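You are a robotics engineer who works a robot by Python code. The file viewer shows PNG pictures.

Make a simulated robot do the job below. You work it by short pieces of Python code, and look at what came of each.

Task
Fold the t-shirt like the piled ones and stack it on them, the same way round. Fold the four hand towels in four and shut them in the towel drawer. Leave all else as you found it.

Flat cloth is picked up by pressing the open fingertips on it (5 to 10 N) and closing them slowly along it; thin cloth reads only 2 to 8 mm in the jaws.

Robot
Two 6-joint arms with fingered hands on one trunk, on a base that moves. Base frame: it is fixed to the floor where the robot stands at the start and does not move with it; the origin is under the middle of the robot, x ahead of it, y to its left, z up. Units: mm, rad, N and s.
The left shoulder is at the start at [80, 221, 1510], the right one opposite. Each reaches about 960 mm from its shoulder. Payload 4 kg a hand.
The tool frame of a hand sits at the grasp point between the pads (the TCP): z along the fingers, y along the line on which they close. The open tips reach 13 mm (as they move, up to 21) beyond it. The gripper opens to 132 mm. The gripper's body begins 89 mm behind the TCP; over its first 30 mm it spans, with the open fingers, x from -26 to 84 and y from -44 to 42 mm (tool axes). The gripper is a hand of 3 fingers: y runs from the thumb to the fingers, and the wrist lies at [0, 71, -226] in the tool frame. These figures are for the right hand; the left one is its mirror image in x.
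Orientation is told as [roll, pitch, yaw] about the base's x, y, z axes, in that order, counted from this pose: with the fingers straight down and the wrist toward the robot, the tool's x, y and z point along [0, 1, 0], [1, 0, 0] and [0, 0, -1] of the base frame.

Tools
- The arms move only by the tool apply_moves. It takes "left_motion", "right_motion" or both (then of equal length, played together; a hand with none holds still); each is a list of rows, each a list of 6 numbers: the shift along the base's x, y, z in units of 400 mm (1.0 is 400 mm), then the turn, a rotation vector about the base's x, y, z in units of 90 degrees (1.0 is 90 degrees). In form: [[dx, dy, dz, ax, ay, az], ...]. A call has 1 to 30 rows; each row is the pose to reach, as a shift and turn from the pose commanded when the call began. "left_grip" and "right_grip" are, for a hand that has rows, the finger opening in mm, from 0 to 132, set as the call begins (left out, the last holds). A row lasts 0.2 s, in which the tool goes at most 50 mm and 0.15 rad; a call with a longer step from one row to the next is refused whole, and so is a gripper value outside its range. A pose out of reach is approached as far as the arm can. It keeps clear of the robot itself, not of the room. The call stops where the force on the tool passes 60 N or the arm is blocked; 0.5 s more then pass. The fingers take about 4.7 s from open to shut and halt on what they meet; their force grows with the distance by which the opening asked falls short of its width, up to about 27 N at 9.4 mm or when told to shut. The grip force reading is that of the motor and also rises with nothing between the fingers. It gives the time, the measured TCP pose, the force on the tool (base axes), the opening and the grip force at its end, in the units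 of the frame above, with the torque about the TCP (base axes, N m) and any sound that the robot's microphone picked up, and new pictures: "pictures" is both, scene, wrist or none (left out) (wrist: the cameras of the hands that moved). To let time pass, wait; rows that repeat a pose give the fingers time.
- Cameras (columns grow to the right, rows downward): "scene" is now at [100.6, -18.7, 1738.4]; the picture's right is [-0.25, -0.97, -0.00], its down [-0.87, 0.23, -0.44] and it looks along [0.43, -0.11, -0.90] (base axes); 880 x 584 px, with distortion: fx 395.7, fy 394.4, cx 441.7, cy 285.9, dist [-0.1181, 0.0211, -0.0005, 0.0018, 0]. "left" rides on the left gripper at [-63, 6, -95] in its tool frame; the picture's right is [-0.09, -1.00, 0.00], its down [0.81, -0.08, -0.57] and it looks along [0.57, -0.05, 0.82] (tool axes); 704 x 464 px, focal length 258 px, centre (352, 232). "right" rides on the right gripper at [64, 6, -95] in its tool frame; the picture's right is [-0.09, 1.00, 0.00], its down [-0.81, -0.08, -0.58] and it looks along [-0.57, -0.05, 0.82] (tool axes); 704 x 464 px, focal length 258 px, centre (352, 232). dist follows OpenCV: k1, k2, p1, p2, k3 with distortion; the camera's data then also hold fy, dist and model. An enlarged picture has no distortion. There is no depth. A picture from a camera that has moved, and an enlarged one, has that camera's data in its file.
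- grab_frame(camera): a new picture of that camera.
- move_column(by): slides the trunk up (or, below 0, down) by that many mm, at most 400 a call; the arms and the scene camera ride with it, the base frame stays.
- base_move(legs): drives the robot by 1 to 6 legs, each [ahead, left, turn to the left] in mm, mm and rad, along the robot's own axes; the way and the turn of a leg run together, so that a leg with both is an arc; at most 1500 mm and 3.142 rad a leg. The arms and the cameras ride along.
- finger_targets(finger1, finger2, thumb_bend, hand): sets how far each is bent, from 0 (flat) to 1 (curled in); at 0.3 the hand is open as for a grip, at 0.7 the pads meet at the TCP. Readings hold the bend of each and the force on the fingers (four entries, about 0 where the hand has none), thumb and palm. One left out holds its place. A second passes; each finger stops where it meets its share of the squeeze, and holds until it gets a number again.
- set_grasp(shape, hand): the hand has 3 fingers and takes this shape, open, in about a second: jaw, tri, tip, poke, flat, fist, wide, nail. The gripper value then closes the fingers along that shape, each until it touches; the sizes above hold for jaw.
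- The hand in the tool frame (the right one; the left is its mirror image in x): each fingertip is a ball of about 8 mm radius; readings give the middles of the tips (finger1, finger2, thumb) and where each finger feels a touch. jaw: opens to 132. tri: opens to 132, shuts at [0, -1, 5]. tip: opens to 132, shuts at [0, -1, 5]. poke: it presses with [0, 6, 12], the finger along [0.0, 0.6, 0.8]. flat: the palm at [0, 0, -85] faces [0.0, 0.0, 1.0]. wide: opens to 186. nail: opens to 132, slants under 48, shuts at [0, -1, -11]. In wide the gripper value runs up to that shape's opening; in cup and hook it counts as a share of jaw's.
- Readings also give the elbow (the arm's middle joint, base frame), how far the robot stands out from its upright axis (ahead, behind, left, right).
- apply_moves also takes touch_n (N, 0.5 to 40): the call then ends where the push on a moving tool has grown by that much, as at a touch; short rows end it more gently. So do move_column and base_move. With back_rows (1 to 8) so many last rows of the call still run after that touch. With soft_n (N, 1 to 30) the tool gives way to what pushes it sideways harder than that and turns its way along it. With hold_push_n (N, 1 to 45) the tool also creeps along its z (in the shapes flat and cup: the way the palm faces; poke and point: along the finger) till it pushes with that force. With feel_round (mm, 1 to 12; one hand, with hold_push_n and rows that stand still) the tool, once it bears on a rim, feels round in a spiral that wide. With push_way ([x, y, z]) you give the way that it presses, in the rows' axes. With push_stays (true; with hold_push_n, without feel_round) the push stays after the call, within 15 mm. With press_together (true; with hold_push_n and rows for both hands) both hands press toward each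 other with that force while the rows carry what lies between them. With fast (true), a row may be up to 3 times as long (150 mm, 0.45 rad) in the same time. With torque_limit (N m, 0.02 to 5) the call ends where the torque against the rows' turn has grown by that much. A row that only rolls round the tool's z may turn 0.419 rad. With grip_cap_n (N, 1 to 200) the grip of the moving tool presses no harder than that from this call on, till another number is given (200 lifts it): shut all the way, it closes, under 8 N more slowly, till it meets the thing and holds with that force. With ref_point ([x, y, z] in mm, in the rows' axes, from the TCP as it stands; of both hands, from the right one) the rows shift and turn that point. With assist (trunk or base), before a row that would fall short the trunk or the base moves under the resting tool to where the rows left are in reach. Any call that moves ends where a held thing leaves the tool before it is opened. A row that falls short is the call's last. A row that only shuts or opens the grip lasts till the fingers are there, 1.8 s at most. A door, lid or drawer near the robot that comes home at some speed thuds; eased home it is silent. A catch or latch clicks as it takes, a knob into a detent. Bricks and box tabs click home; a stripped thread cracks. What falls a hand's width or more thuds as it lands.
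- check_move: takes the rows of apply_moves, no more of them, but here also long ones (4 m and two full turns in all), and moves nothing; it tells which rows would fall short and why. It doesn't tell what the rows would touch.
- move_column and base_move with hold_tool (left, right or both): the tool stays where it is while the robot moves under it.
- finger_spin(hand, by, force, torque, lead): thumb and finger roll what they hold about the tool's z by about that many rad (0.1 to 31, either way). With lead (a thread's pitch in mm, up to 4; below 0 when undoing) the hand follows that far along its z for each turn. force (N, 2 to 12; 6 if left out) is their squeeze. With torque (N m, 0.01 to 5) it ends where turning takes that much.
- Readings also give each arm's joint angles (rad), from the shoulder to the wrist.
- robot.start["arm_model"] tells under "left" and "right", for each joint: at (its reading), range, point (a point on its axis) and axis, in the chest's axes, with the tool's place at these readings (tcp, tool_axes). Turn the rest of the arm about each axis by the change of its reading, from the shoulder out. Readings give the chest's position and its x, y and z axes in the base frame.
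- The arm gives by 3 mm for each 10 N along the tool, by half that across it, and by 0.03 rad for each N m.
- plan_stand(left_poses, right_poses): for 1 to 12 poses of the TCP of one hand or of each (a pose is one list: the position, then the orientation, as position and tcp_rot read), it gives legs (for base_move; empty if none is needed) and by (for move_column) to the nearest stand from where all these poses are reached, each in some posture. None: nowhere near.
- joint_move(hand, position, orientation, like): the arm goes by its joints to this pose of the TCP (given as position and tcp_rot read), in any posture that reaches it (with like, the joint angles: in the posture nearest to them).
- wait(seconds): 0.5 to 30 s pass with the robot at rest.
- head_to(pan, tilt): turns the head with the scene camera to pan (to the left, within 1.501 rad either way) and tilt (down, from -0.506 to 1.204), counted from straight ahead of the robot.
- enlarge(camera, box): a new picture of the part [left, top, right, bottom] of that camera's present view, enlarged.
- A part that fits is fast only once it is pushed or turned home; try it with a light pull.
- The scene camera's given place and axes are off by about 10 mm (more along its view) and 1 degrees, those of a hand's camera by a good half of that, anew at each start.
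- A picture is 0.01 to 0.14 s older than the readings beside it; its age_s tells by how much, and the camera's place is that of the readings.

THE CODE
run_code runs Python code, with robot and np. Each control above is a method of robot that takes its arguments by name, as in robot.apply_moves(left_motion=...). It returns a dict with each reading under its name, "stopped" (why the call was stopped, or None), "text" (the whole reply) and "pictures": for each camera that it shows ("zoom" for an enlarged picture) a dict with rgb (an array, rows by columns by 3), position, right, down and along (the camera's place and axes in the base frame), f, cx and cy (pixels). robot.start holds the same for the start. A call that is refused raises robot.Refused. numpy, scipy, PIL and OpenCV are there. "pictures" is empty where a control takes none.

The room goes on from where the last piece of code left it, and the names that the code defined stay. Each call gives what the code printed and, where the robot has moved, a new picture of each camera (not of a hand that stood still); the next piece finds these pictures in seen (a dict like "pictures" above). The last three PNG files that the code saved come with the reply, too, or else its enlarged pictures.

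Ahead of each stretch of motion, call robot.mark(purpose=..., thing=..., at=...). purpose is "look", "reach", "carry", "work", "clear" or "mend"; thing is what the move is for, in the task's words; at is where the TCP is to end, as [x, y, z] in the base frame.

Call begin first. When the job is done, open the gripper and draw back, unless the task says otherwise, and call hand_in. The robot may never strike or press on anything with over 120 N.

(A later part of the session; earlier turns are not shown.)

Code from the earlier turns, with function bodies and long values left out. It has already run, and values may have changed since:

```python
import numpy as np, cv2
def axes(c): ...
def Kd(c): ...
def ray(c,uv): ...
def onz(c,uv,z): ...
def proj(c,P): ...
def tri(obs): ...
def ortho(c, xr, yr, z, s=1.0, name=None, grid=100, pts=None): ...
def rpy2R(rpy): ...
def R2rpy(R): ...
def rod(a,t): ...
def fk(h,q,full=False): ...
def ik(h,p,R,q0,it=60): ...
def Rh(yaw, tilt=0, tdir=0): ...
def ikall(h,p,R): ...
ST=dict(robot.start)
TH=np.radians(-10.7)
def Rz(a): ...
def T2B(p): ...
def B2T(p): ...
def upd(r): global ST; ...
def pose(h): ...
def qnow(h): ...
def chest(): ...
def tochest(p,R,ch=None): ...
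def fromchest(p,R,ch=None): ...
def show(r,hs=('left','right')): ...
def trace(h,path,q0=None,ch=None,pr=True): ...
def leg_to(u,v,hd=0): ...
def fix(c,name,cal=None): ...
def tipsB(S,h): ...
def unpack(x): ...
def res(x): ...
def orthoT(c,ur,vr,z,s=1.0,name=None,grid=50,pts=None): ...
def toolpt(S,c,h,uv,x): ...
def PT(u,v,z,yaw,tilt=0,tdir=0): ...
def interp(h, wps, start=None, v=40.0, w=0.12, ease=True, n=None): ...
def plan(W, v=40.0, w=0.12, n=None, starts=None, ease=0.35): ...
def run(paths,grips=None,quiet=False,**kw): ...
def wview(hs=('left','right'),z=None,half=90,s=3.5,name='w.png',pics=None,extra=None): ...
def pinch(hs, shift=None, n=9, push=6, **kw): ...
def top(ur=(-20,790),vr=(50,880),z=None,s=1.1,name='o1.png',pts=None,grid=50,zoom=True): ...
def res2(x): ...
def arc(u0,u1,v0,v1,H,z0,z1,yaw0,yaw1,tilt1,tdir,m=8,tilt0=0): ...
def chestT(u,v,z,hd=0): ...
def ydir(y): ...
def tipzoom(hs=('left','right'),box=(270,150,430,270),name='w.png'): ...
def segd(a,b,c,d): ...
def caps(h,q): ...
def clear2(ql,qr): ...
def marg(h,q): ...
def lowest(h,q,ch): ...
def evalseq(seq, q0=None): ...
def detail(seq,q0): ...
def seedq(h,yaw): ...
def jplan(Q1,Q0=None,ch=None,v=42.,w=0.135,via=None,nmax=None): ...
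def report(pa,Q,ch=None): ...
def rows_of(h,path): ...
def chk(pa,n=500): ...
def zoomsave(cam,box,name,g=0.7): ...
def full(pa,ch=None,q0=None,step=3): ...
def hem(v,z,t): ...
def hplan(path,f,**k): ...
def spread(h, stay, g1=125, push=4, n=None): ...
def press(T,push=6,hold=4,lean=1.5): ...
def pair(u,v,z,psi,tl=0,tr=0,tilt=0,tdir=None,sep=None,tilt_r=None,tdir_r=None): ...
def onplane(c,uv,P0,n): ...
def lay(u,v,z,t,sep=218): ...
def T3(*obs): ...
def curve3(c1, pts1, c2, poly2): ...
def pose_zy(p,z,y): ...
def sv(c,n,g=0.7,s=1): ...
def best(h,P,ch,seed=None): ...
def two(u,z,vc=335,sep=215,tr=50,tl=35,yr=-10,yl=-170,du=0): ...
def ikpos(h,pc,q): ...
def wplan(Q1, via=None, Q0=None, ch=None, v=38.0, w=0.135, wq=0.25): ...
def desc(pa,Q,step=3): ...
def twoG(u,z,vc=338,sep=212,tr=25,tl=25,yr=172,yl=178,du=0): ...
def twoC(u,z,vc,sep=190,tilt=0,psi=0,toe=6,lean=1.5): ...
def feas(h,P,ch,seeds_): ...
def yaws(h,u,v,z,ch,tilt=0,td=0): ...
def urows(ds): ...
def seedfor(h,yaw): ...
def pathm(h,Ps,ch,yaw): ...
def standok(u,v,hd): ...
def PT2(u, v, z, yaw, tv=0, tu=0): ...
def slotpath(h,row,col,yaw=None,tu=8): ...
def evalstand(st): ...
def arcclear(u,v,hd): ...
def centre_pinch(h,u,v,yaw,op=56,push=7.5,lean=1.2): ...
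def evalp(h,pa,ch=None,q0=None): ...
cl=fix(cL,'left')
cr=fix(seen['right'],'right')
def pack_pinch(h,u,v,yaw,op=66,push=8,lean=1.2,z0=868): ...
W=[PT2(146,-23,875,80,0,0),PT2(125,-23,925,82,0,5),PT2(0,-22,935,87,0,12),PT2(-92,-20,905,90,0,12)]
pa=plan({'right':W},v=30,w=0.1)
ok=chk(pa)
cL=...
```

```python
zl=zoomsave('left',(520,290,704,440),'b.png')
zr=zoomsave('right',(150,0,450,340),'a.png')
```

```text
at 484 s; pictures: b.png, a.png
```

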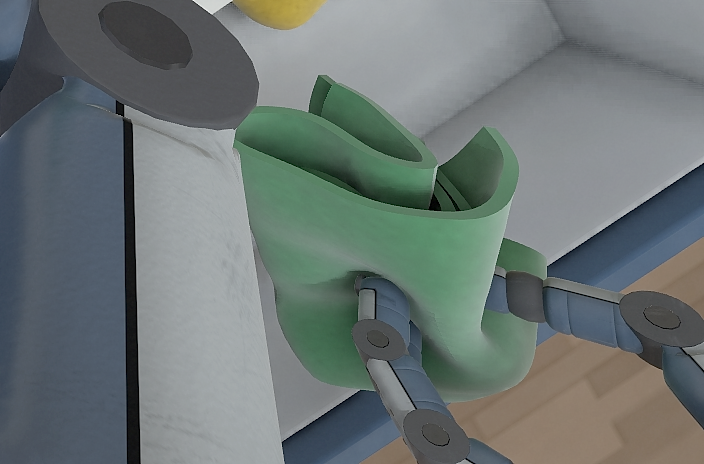

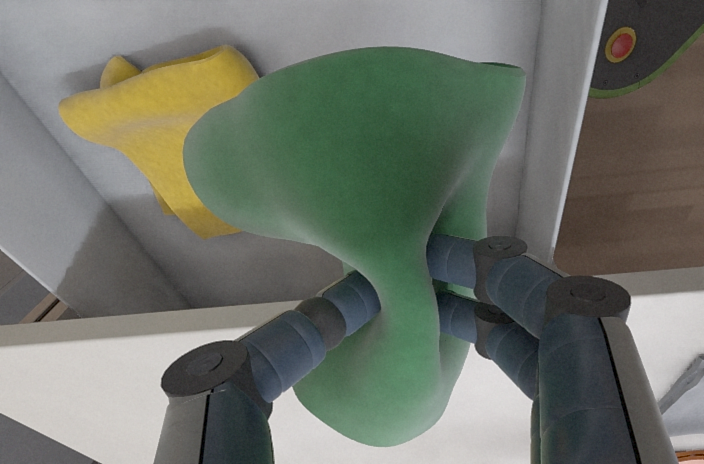

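```python
W=[PT2(-92,-22,830,90,0,6),PT2(-80,-25,755,90,0,-3),PT2(-72,-23,712,90,-2,-5)]
pa=plan({'right':W},v=22,w=0.1);Q=evalp('right',pa);ok=chk(pa)
if ok:
    r=run(pa)
    zs=zoomsave('scene',(410,280,550,400),'a.png')
```

```text
right worst err 0.2 min margin 0.37 max dq 0.09 end q [-0.52 -0.23  1.44 -0.78 -1.26 -1.5 ]
marg [0.37, 0.49, 0.63, 0.72, 0.73, 0.75]
arm [282. 278. 276. 276. 279. 283.] trunk [ 4.  7. 10. 11. 10. 10.] low [1006, 974, 936, 897, 859, 830]
t 486.6 stopped: None
right T [-71.7 -22.9 711.8] rot [ 5.1  1.8 79.4] F [0.0, -0.5, -0.3] gap 20.7 gf 26.7 ff [0.0, 0.1, 0.0, 0.0, 0.0, 0.0] q [-0.53 -0.23  1.44 -0.78 -1.26 -1.5 ]
robot T [-224.  314.] hd -39.4 chest z 1464.9
at 487 s; pictures: scene, right, a.png
```

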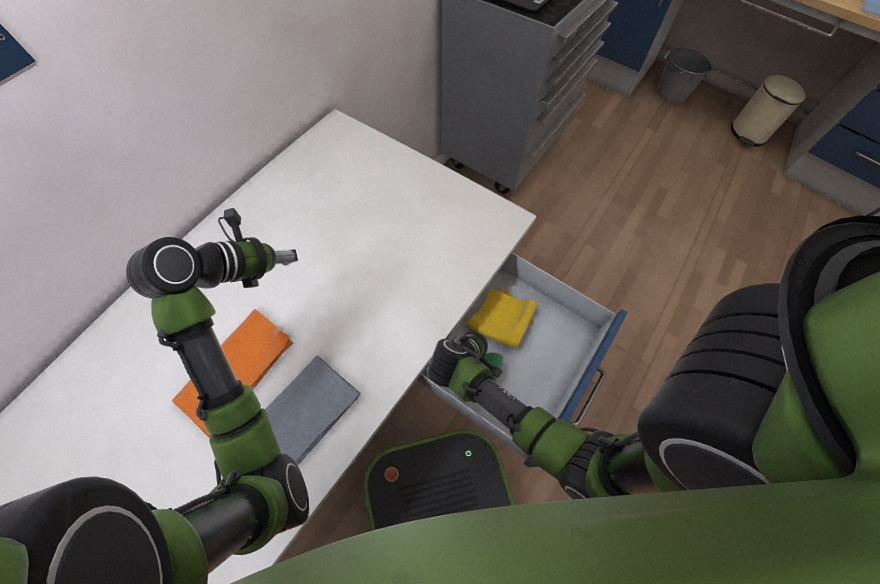

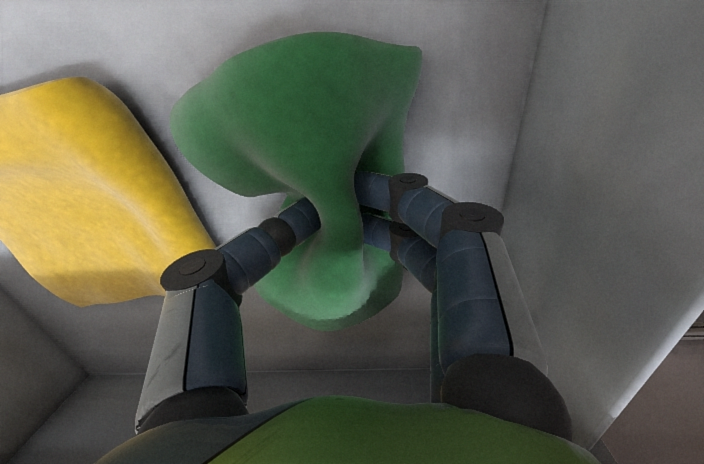

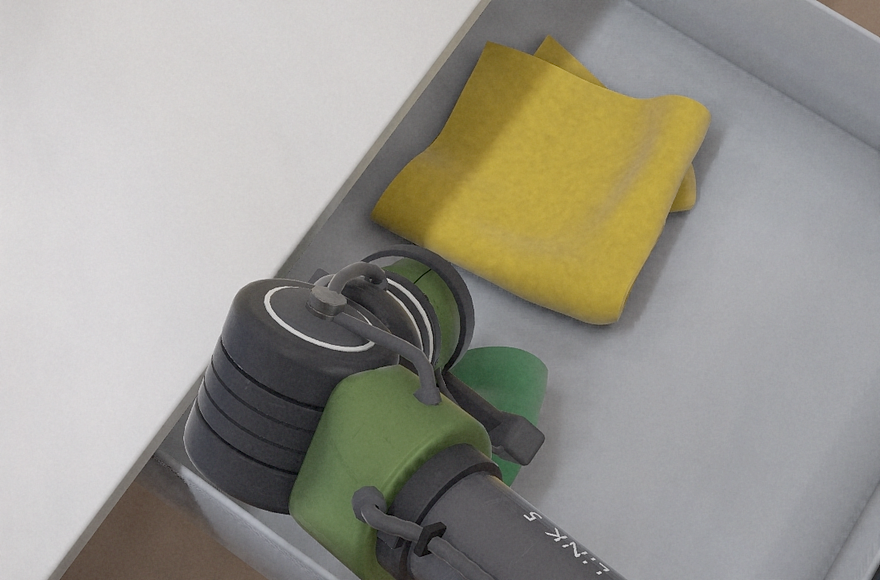

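```python
pa=plan({'right':[PT2(-70,-22,697,90,0,-1)]},n=7);pa['right']+=[pa['right'][-1]]*2
r=run(pa,{'right':70},quiet=True)
sv(r['pictures']['right'] if 'right' in r['pictures'] else robot.grab_frame(camera='right')['pictures']['right'],'b.png')
robot.mark(purpose='clear',thing='green hand towel',at=list(T2B([-75,-40,850])))
pa=plan({'right':[PT2(-72,-22,745,90,0,0),PT2(-70,-50,835,90,0,3)]},v=32)
r=run(pa)
zs=zoomsave('scene',(410,280,550,400),'a.png')
```

```text
t 490.3 stopped: None
right T [-70.4 -50.2 834.4] rot [-3.   0.  79.3] F [0.1, -0.3, -0.4] gap 70.2 gf 0.1 ff [0.0, 0.0, 0.0, 0.0, 0.1, 0.0] q [-0.36 -0.39  1.94 -0.67 -1.31 -1.78]
robot T [-224.  314.] hd -39.4 chest z 1464.9
at 490 s; pictures: scene, right, b.png, a.png
```

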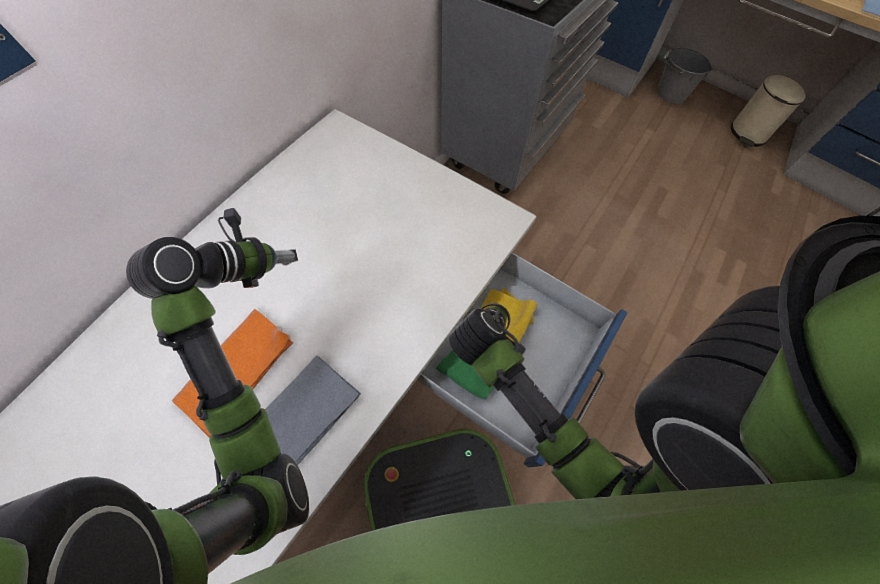

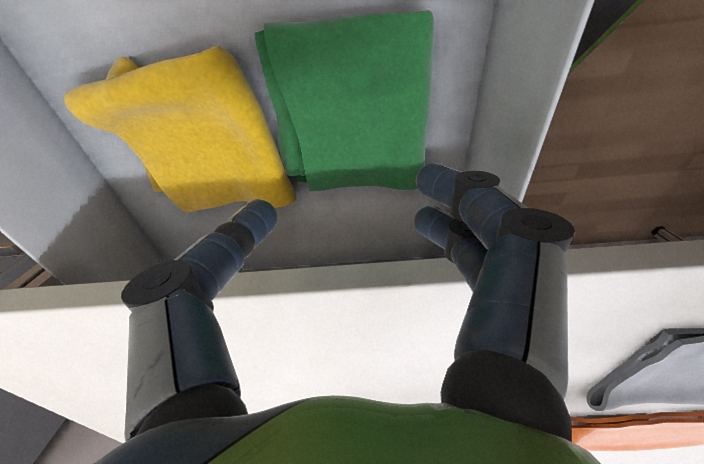

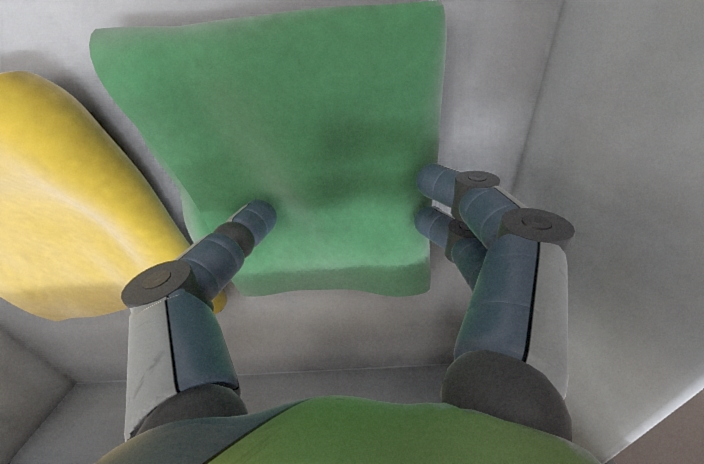

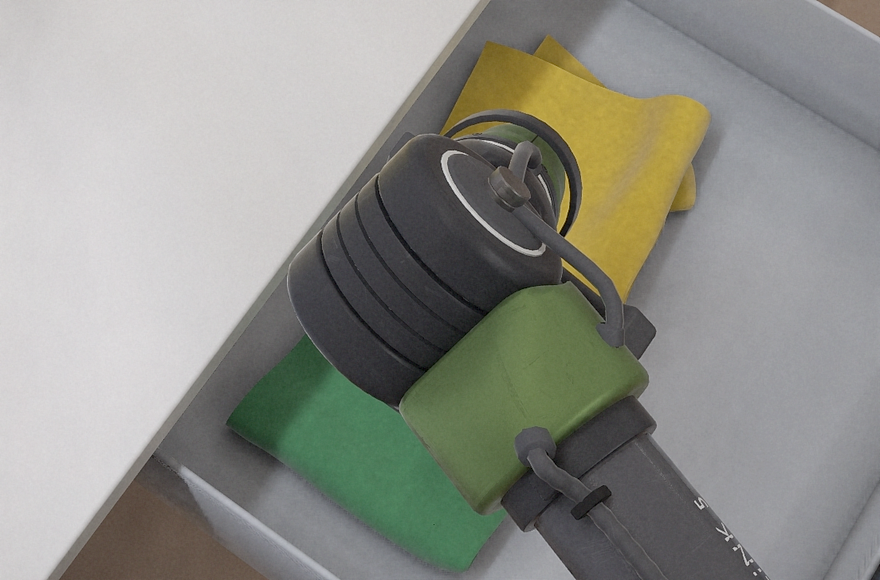

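```python
zr=zoomsave('right',(50,0,450,260),'b.png')
orthoT(zr,(-180,60),(-330,80),678,2.2,'o1.png',50,None)
cr=fix(seen['right'],'right')
print('back wall',B2T(onz(cr,np.array([(300,268),(440,260)],float),663)).round())
for n,a,b in [('top far',(188,212),(486,43)),('bot far',(156,192),(547,37)),('top near',(66,98),(707,110)),('bot near',(128,57),(693,208))]:
    print(n,T3((cr,a),(zs,b)))
```

```text
back wall [[ 134. -144.  663.]
 [ 137.   63.  663.]]
top far (array([  13. , -252.3,  676.5]), array([1.3, 2.1]))
bot far (array([ -13.5, -280.5,  670.2]), array([1.6, 2.4]))
top near (array([-117.2, -284.2,  693. ]), array([2.6, 2.7]))
bot near (array([-139.6, -247.6,  646.9]), array([3.1, 3.6]))
at 490 s; pictures: b.png, o1.png
```

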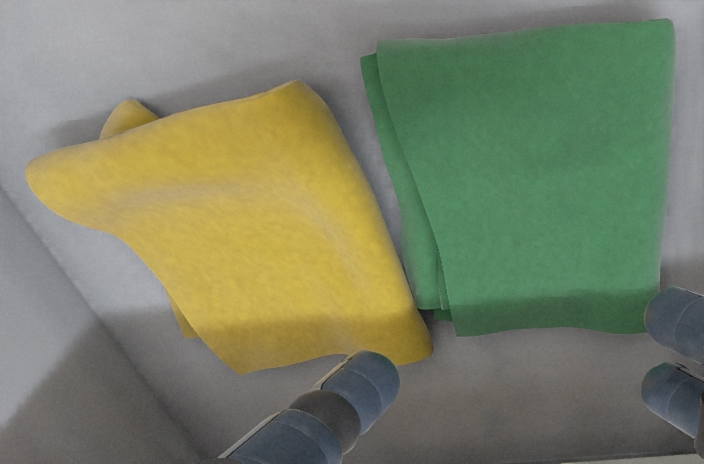

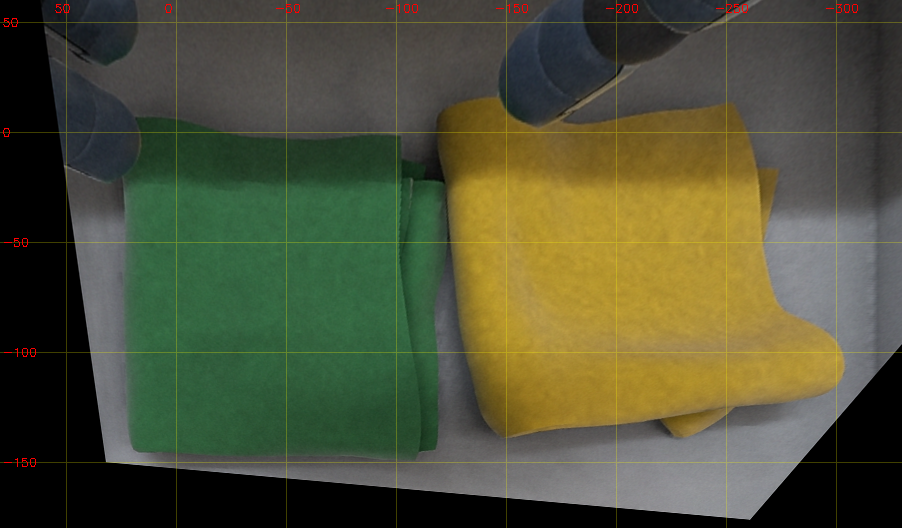

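```python
robot.mark(purpose='mend',thing='yellow hand towel: take it by its fold to straighten it',at=list(T2B([-57,-177,690])))
pa=plan({'right':[PT(-66,-120,780,96,6,98),PT(-60,-143,722,98,12,98)]},v=28,w=0.1);Q=evalp('right',pa)
r=run(pa,{'right':50},quiet=True)
pa=plan({'right':[PT(-60,-143,708,98,12,98)]},n=2);pa['right']+=[pa['right'][-1]]*5
r=run(pa,hold_push_n=4)
print(B2T(tipsB(ST,'right')).round(1))
```

```text
right worst err 0.0 min margin 0.67 max dq 0.11 end q [ 0.04 -0.08  1.37 -0.38 -0.94 -2.27]
marg [0.67, 0.81, 0.8, 0.73]
arm [300. 322. 338. 338.] trunk [ -4. -13.  -3.  17.] low [947, 920, 882, 844]
t 494.0 stopped: None
right T [ -59.6 -141.4  698.8] rot [ -0.3 -12.   87.2] F [-0.1, -1.1, 1.4] gap 49.8 gf 0.1 ff [0.0, 0.1, 0.0, 0.0, 0.0, 0.0] q [ 0.04 -0.06  1.28 -0.4  -0.87 -2.23]
robot T [-224.  314.] hd -39.4 chest z 1464.9
[[ -76.4 -110.3  700.8]
 [ -51.9 -106.1  699.8]
 [ -55.6 -173.2  688.2]]
at 494 s; pictures: scene, right
```

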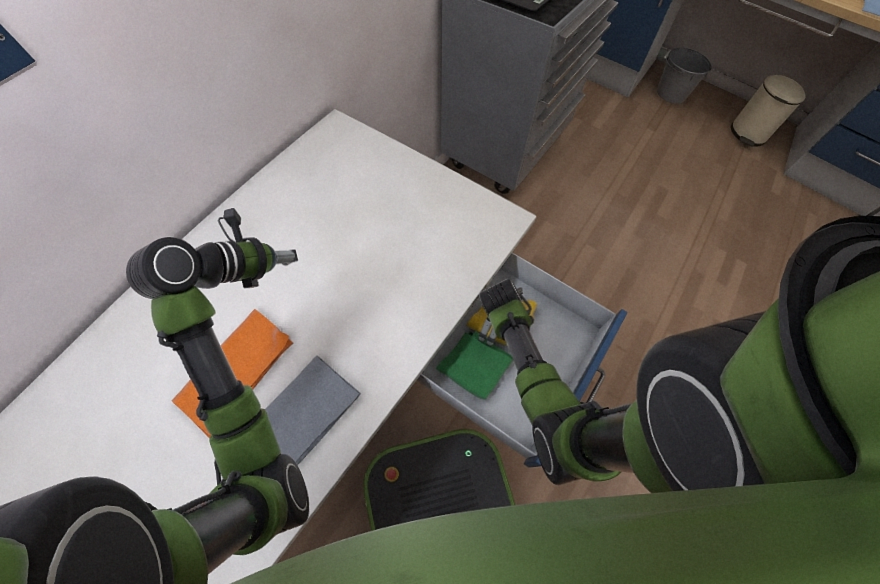

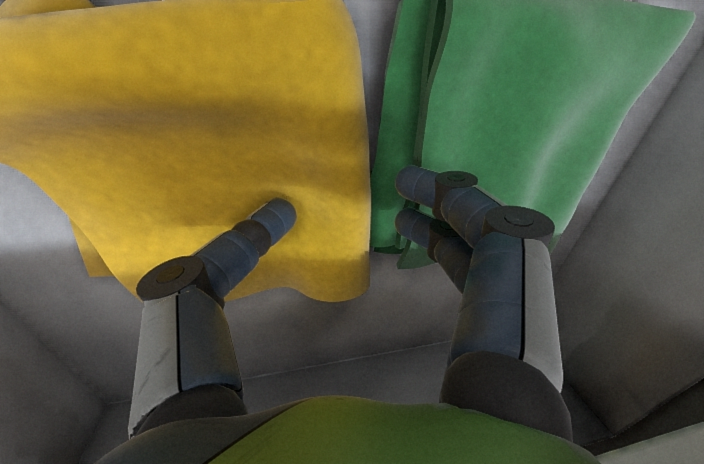

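```python
p,R=pose('right');th=B2T(tipsB(ST,'right'))[2];off=R.T@(T2B(th)-p)
def at_thumb(thp,yaw,lean):
    _,R2=PT(0,0,0,yaw,abs(lean),yaw if lean>0 else yaw+180);return T2B(thp)-R2@off,R2
pa=plan({'right':[at_thumb(th+[2,-18,-1],98,10),at_thumb(th+[4,-34,-1.5],98,3),at_thumb(th+[4,-35,-1.5],98,-9)]},v=9,w=0.06)
r=run(pa,hold_push_n=4)
print(B2T(tipsB(ST,'right')).round(1))
```

```text
t 496.5 stopped: None
right T [ -56.7 -173.7  686.5] rot [ 0.3  9.4 87.6] F [0.3, -0.3, 0.6] gap 50.3 gf 0.1 ff [0.0, 0.1, 0.1, 0.0, 0.0, 0.0] q [-0.08 -0.1   1.2  -1.02 -0.71 -1.65]
robot T [-224.  314.] hd -39.4 chest z 1464.9
[[ -73.6 -144.2  676.4]
 [ -49.1 -140.3  674.9]
 [ -51.3 -208.8  688. ]]
at 496 s; pictures: scene, right
```

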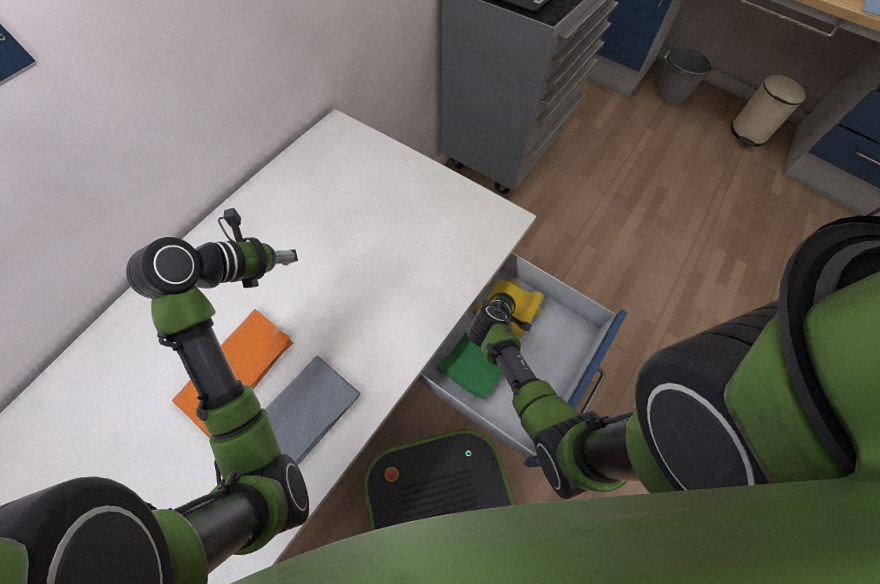

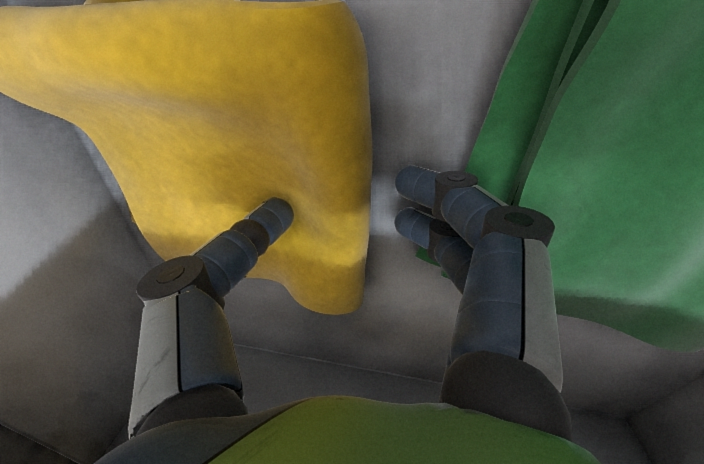

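```python
p,R=pose('right')
pa=plan({'right':[(p+Rz(TH)@np.array([2.5,-19,1.5]),R)]},n=8,ease=0.1);pa['right']+=[pa['right'][-1]]*3
r=run(pa,{'right':0})
```

```text
t 499.3 stopped: None
right T [ -53.7 -193.4  688.6] rot [ 0.3  9.5 87.5] F [0.1, -0.3, 1.9] gap 3.0 gf 27.3 ff [0.0, 0.0, 0.0, 0.0, 0.0, 0.1] q [-0.03 -0.07  1.18 -1.01 -0.68 -1.69]
robot T [-224.  314.] hd -39.4 chest z 1464.9
at 499 s; pictures: scene, right
```

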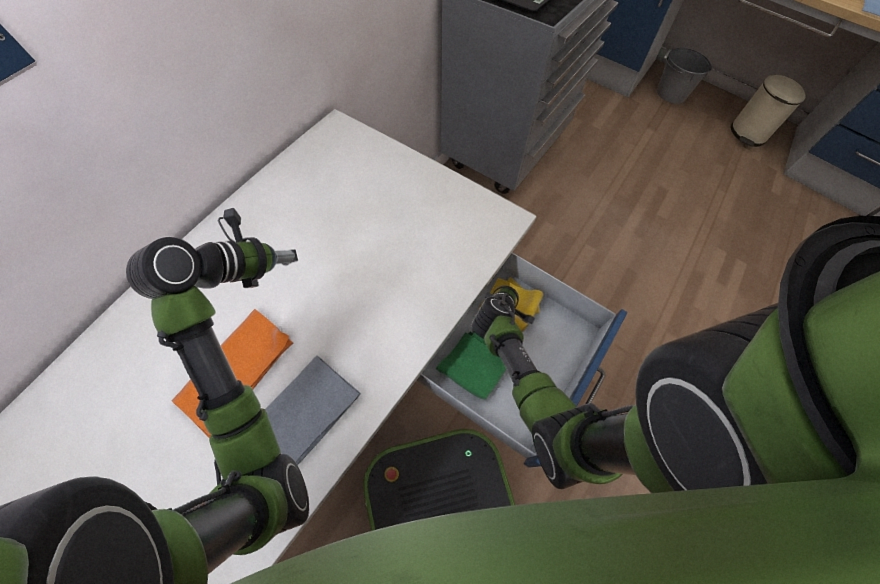

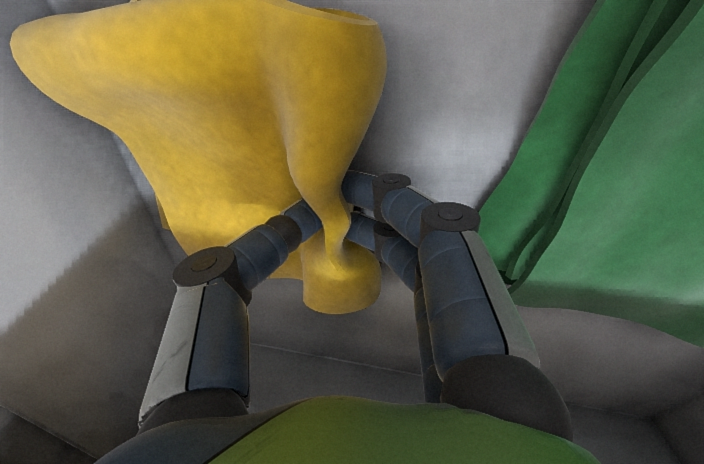

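```python
p,R=pose('right')
pa=plan({'right':[PT(-54,-186,700,98,6,278)]},n=4);pa['right']+=[pa['right'][-1]]*6
r=run(pa,{'right':62})
orthoT(fix(r['pictures']['right'] if 'right' in r['pictures'] else robot.grab_frame(camera='right')['pictures']['right'],'right'),(-150,40),(-330,-100),682,3.5,'o1.png',20,list(B2T(tipsB(ST,'right'))))
print(B2T(tipsB(ST,'right')).round(1))
```

```text
t 501.4 stopped: None
right T [ -54.3 -185.2  699.1] rot [ 0.1  5.8 87.4] F [0.3, -0.6, -0.8] gap 62.1 gf 0.1 ff [0.1, 0.0, 0.0, 0.1, 0.1, 0.0] q [-0.02 -0.09  1.25 -0.86 -0.72 -1.84]
robot T [-224.  314.] hd -39.4 chest z 1464.9
[[ -72.3 -148.5  690.1]
 [ -48.1 -146.3  689.9]
 [ -48.9 -225.4  699. ]]
at 501 s; pictures: scene, right, o1.png
```

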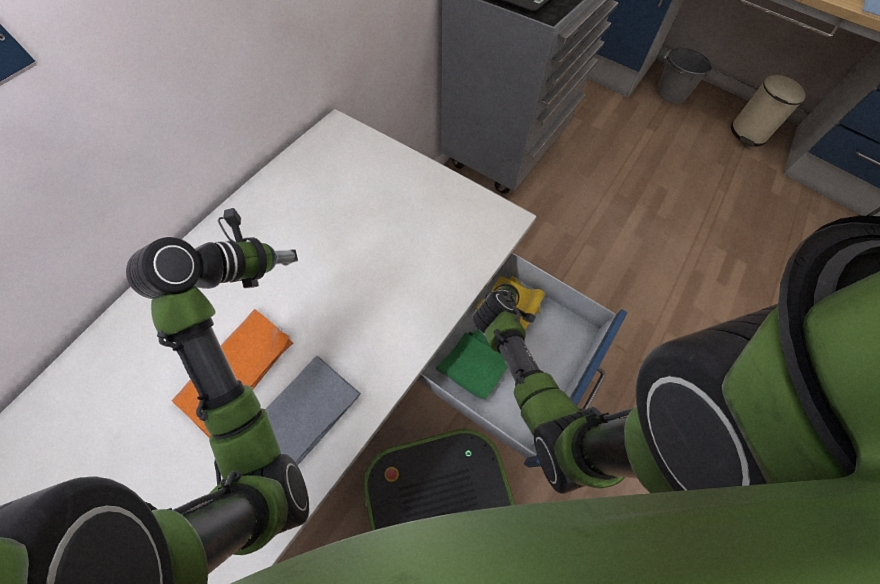

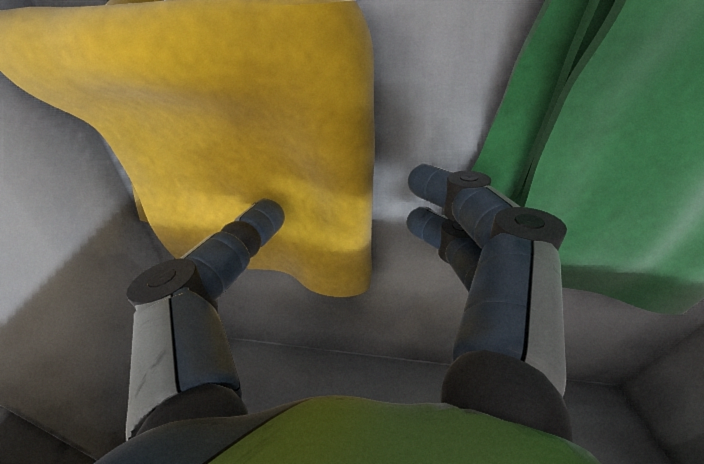

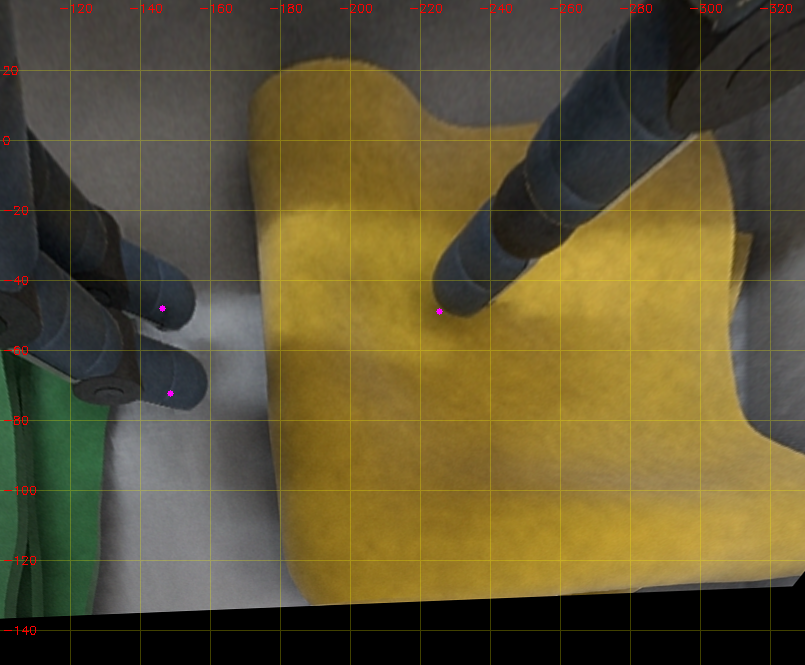

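```python
pa=plan({'right':[PT(-61,-190,689,95,6,275)]},n=2);pa['right']+=[pa['right'][-1]]*5
r=run(pa,hold_push_n=6);print(B2T(tipsB(ST,'right')).round(1))
r=pinch(('right',),{'right':(1,-14)},n=12,push=5)
```

```text
t 503.3 stopped: None
right T [ -60.  -191.4  683.7] rot [ 0.2  6.2 84.5] F [1.2, 1.2, 6.0] gap 61.8 gf 0.0 ff [0.3, 0.1, 0.0, 0.0, 0.0, 0.1] q [-0.   -0.06  1.16 -0.92 -0.7  -1.74]
robot T [-224.  314.] hd -39.4 chest z 1464.9
[[ -76.2 -153.9  674.4]
 [ -51.9 -152.9  674.3]
 [ -56.6 -231.7  683.9]]
t 506.3 stopped: None
right T [ -59.1 -206.   684.2] rot [-0.3  6.3 84.3] F [0.3, -1.1, 4.3] gap 15.2 gf 26.5 ff [0.0, 0.0, 0.1, 0.0, 0.1, 0.1] q [ 0.03 -0.03  1.14 -0.92 -0.68 -1.76]
robot T [-224.  314.] hd -39.4 chest z 1464.9
at 506 s; pictures: scene, right
```

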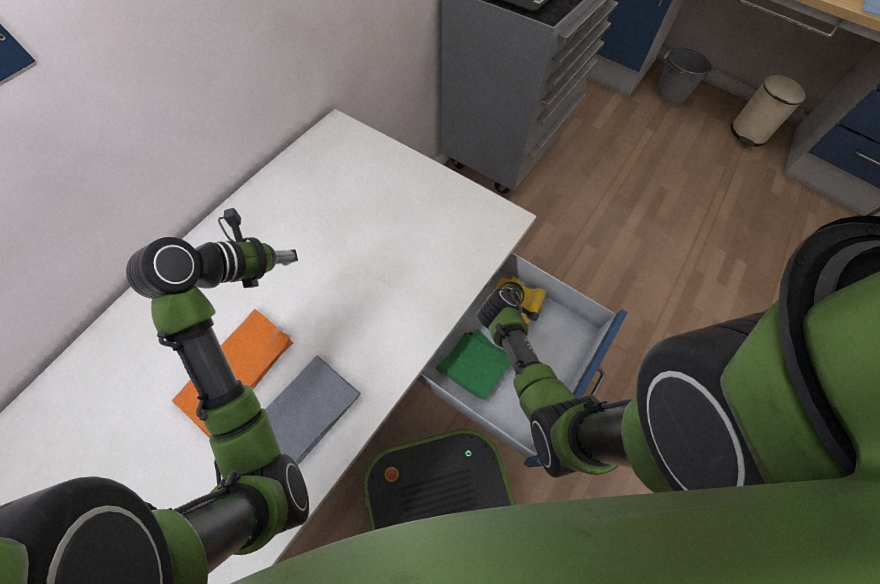

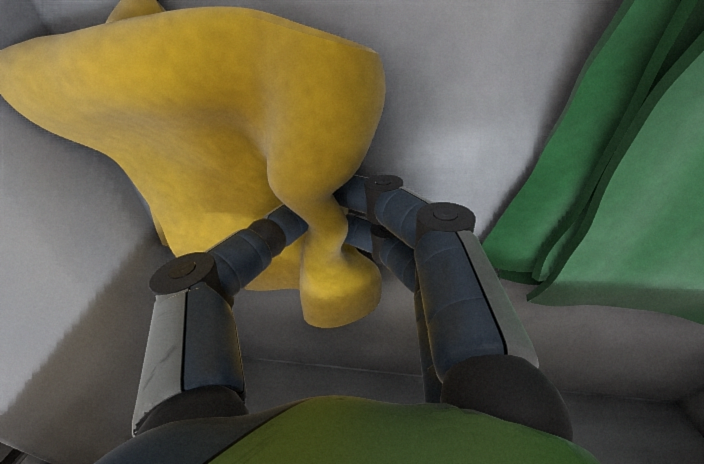

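```python
W=[PT2(-85,-215,745,94,-8,2),PT2(-108,-235,850,92,-8,5),PT2(-95,-250,980,90,-8,8),PT2(30,-265,1005,90,-12,8),PT2(125,-270,990,90,-20,6)]
pa=plan({'right':W},v=36,w=0.1);Q=evalp('right',pa);ok=chk(pa)
if ok:
    r=run(pa)
    zs=zoomsave('scene',(380,150,520,290),'a.png')
```

```text
right worst err 0.0 min margin 0.42 max dq 0.12 end q [-0.19  0.25  1.63 -0.87 -1.26 -2.03]
marg [0.49, 0.54, 0.62, 0.65, 0.47, 0.43, 0.54, 0.69, 0.73]
arm [338. 338. 338. 337. 337. 338. 338. 293. 252.] trunk [ 18.  -4. -21. -26. -16.   2.  39.  51.  51.] low [819, 864, 921, 986, 1034, 1034, 1036, 1043, 1051]
t 510.7 stopped: None
right T [ 124.3 -269.1  988.1] rot [-6.3 19.4 78.1] F [0.3, 0.2, -0.7] gap 13.6 gf 26.9 ff [0.0, 0.0, 0.0, 0.0, 0.1, 0.0] q [-0.19  0.24  1.64 -0.86 -1.27 -2.03]
robot T [-224.  314.] hd -39.4 chest z 1464.9
at 511 s; pictures: scene, right, a.png
```

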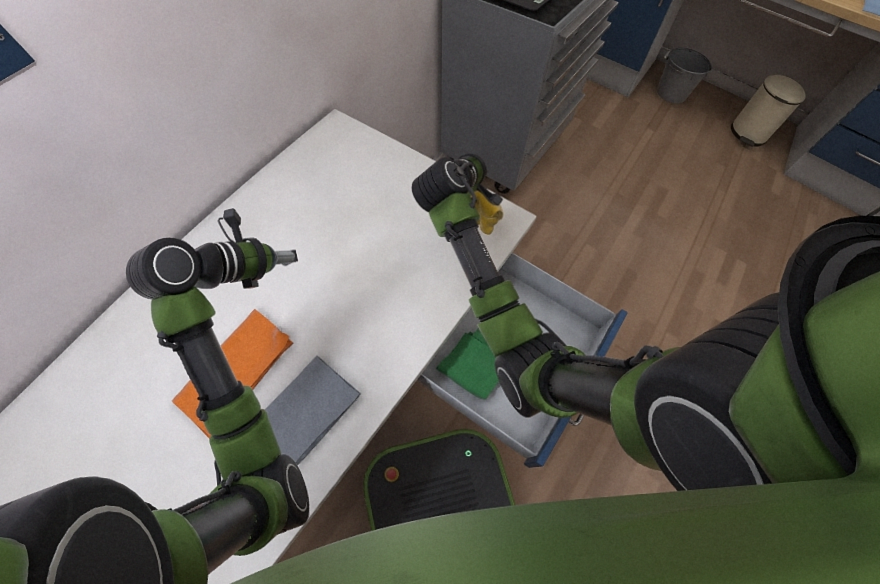

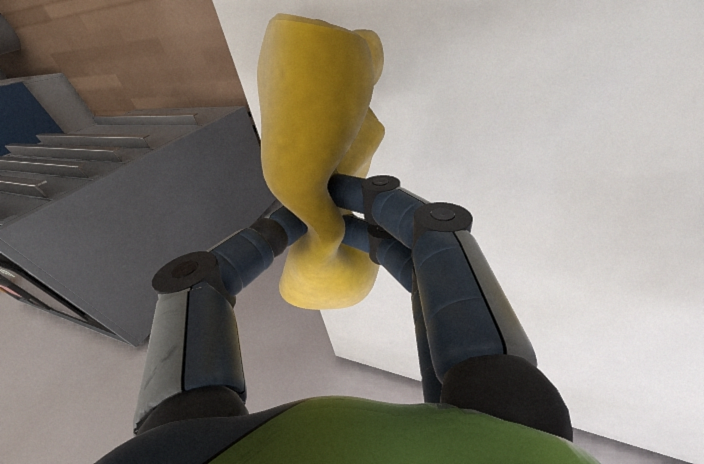

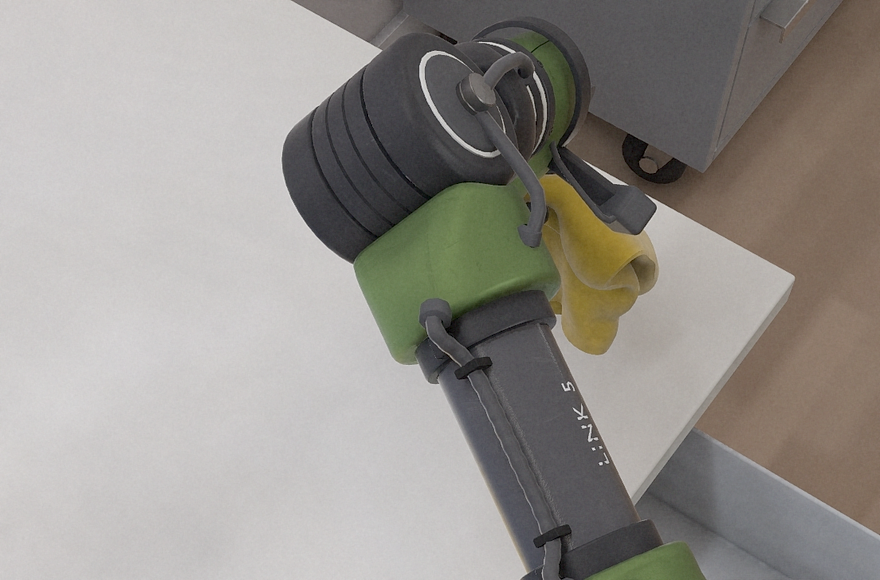

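```python
W=[PT2(130,-270,950,90,-32,3),PT2(130,-200,905,90,-36,2),PT2(130,-125,868,90,-32,1),PT2(130,20,857,90,-29,0)]
pa=plan({'right':W},v=32,w=0.1);Q=evalp('right',pa);ok=chk(pa);print(len(Q))
if ok:
    r=run(pa)
    cL=robot.grab_frame(camera='left')['pictures']['left'];sv(cL,'b.png')
    zs=zoomsave('scene',(340,240,480,360),'a.png')
```

```text
right worst err 0.0 min margin 0.29 max dq 0.11 end q [-0.9   0.2   1.23 -1.17 -1.72 -1.36]
marg [0.77, 0.82, 0.78, 0.67, 0.58, 0.47, 0.37, 0.29]
arm [224. 197. 165. 131. 110.  92.  86.  89.] trunk [50. 50. 50. 49. 39. 29. 20. 14.] low [1045, 1029, 1000, 968, 948, 944, 942, 943]
15
t 514.5 stopped: None
right T [130.1  20.2 857. ] rot [ 0.5 29.3 79.5] F [-0.1, -0.1, -1.0] gap 13.4 gf 27.4 ff [0.1, 0.1, 0.0, 0.0, 0.0, 0.1] q [-0.91  0.2   1.23 -1.18 -1.73 -1.36]
robot T [-224.  314.] hd -39.4 chest z 1464.9
at 515 s; pictures: scene, right, b.png, a.png
```

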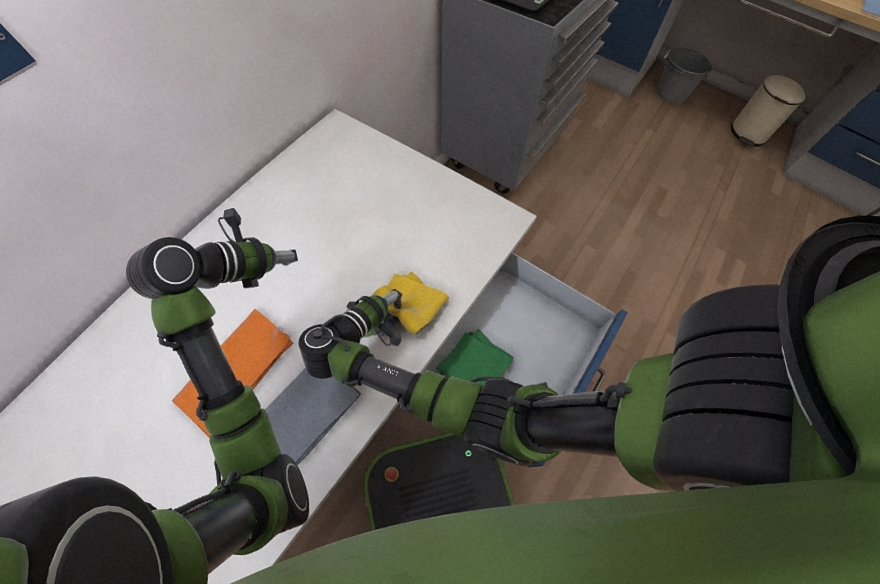

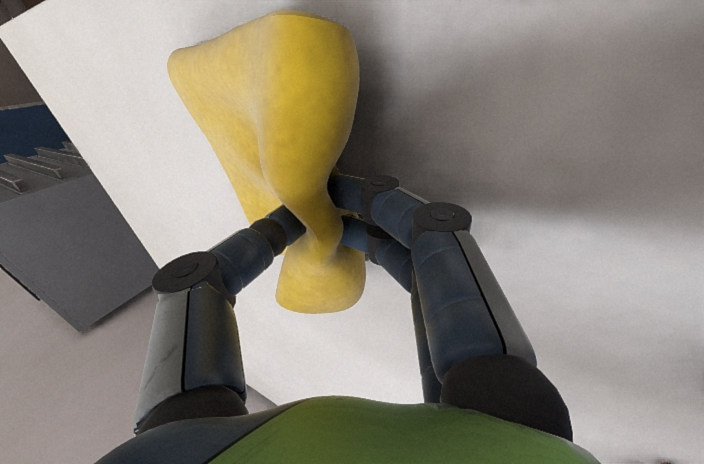

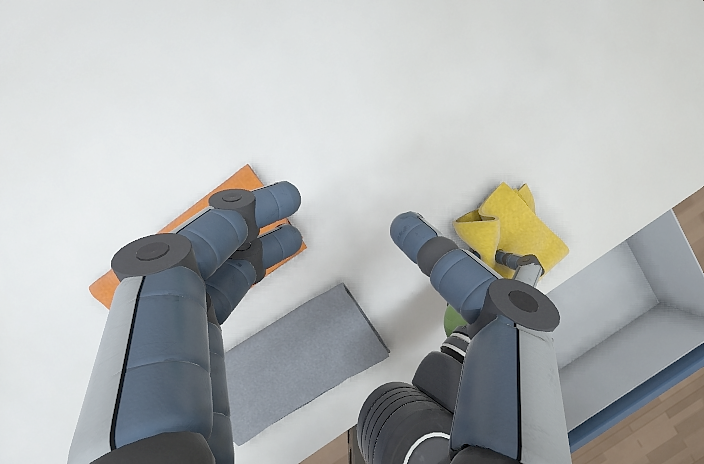

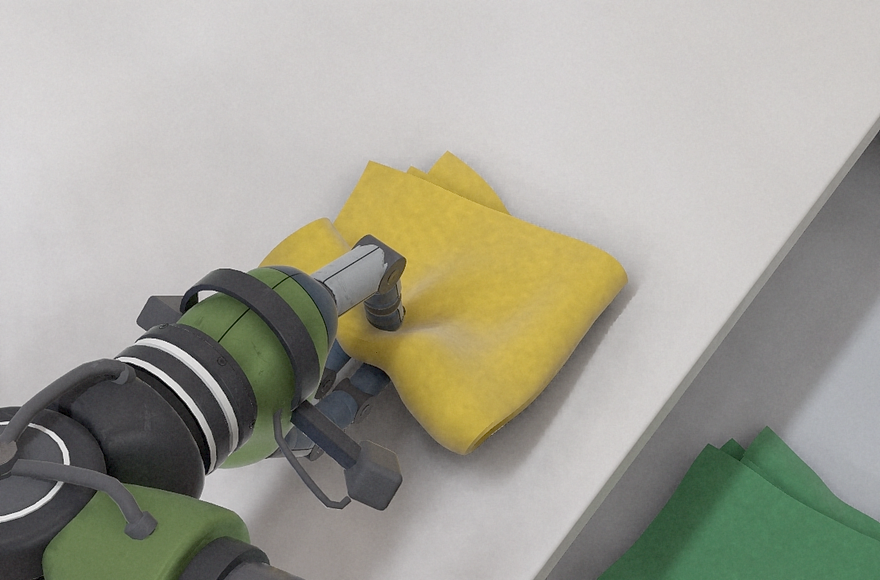

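```python
W=[PT2(130,22,915,90,-15,4),PT2(135,20,985,90,8,10),PT2(135,5,950,90,30,8),PT2(135,-60,903,90,36,4),PT2(135,-130,868,90,32,1),PT2(135,-215,857,90,29,0)]
pa=plan({'right':W},v=32,w=0.12);Q=evalp('right',pa);ok=chk(pa);print(len(Q))
if ok:
    r=run(pa)
    cL=robot.grab_frame(camera='left')['pictures']['left'];zl=zoomsave('left',(440,60,680,260),'b.png')
    zs=zoomsave('scene',(360,210,500,330),'a.png')
```

```text
right worst err 0.0 min margin 0.23 max dq 0.14 end q [-0.    0.57  0.87 -0.15 -1.32 -2.23]
marg [0.29, 0.29, 0.27, 0.23, 0.24, 0.29, 0.37, 0.48, 0.56, 0.59]
arm [ 76.  61.  62.  94. 131. 174. 224. 258. 292. 315.] trunk [13. 14. 19. 29. 42. 50. 50. 50. 50. 50.] low [966, 1015, 1040, 1042, 1044, 1045, 1010, 983, 972, 968]
20
t 519.2 stopped: None
right T [ 134.9 -215.4  857.8] rot [ -0.2 -29.2  79.1] F [0.4, -0.8, 0.2] gap 11.2 gf 26.9 ff [0.0, 0.0, 0.0, 0.1, 0.0, 0.0] q [-0.    0.56  0.9  -0.15 -1.34 -2.23]
robot T [-224.  314.] hd -39.4 chest z 1464.9
at 519 s; pictures: scene, right, b.png, a.png
```

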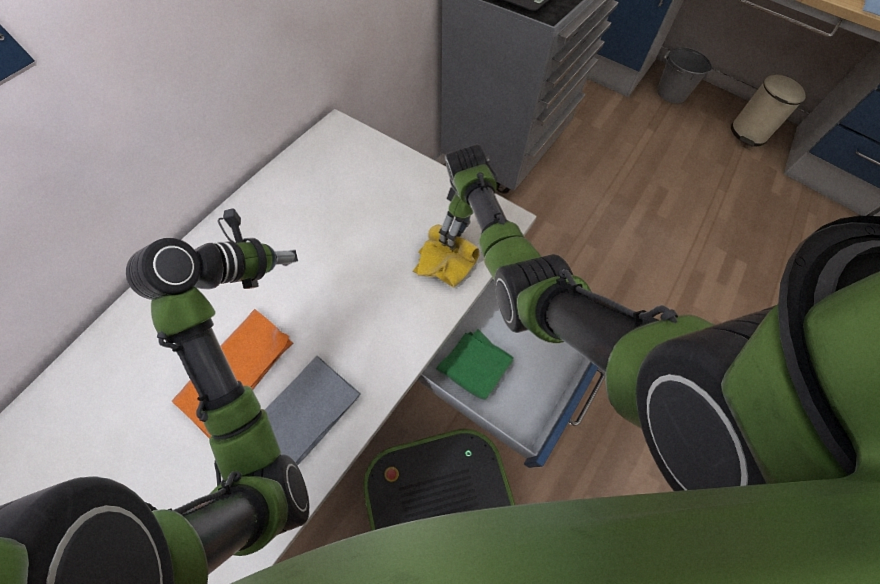

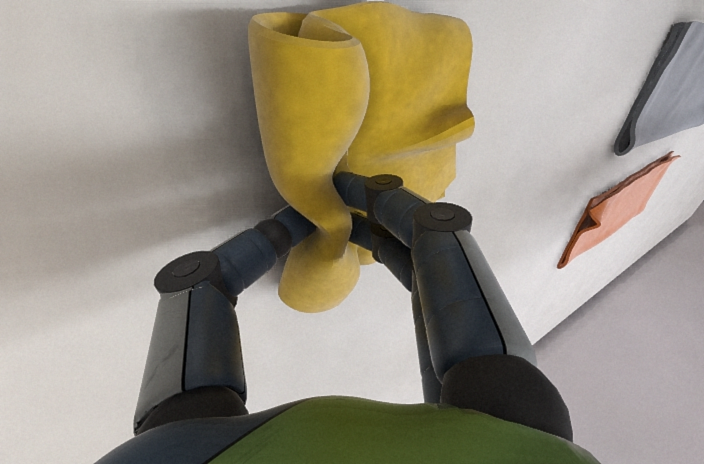

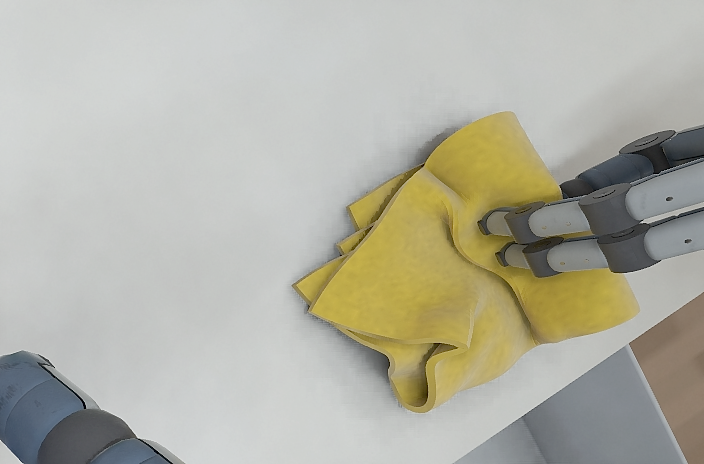

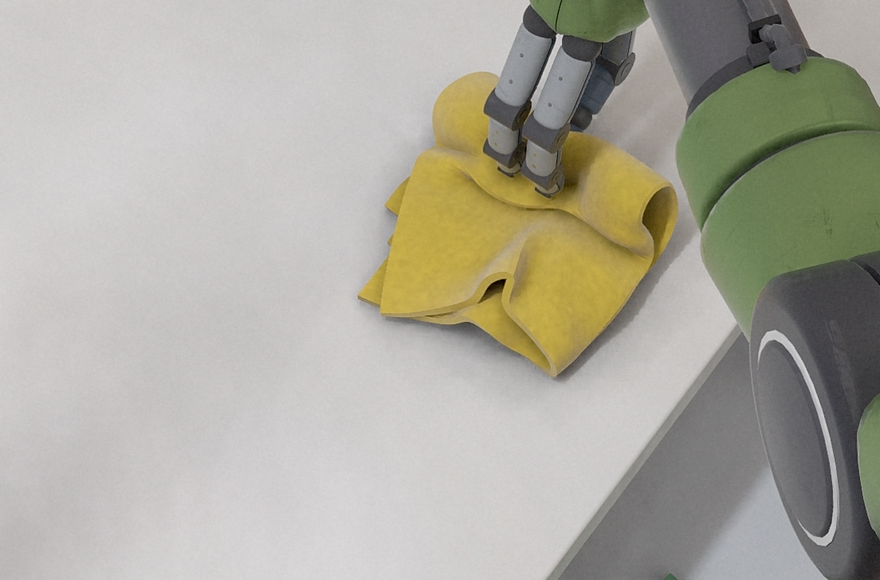

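```python
robot.mark(purpose='clear',thing='yellow hand towel',at=list(T2B([135,-260,940])))
pa=plan({'right':[PT2(135,-222,858,90,29,0)]},n=4)
pb=plan({'right':[PT2(135,-270,864,90,28,0),PT2(133,-268,915,90,20,2),PT2(130,-235,950,90,8,3)]},v=28,starts={'right':pa['right'][-1]})
pa={'right':pa['right']+pb['right']};Q=evalp('right',pa);ok=chk(pa)
if ok:
    r=run(pa,{'right':56})
    zl=zoomsave('left',(440,60,680,260),'b.png')
    zs=zoomsave('scene',(380,200,520,320),'a.png')
```

```text
right worst err 0.1 min margin 0.54 max dq 0.24 end q [-0.08  0.38  1.45 -0.43 -1.46 -2.19]
marg [0.52, 0.51, 0.38, 0.41, 0.6, 0.54]
arm [320. 321. 328. 335. 324. 290.] trunk [50. 50. 50. 50. 50. 50.] low [969, 969, 970, 986, 1044, 1068]
t 522.0 stopped: None
right T [ 129.7 -235.5  950. ] rot [-2.9 -7.7 79.7] F [0.3, -0.6, -0.4] gap 56.5 gf 0.1 ff [0.0, 0.0, 0.0, 0.0, 0.1, 0.0] q [-0.09  0.37  1.47 -0.43 -1.47 -2.2 ]
robot T [-224.  314.] hd -39.4 chest z 1464.9
at 522 s; pictures: scene, right, b.png, a.png
```

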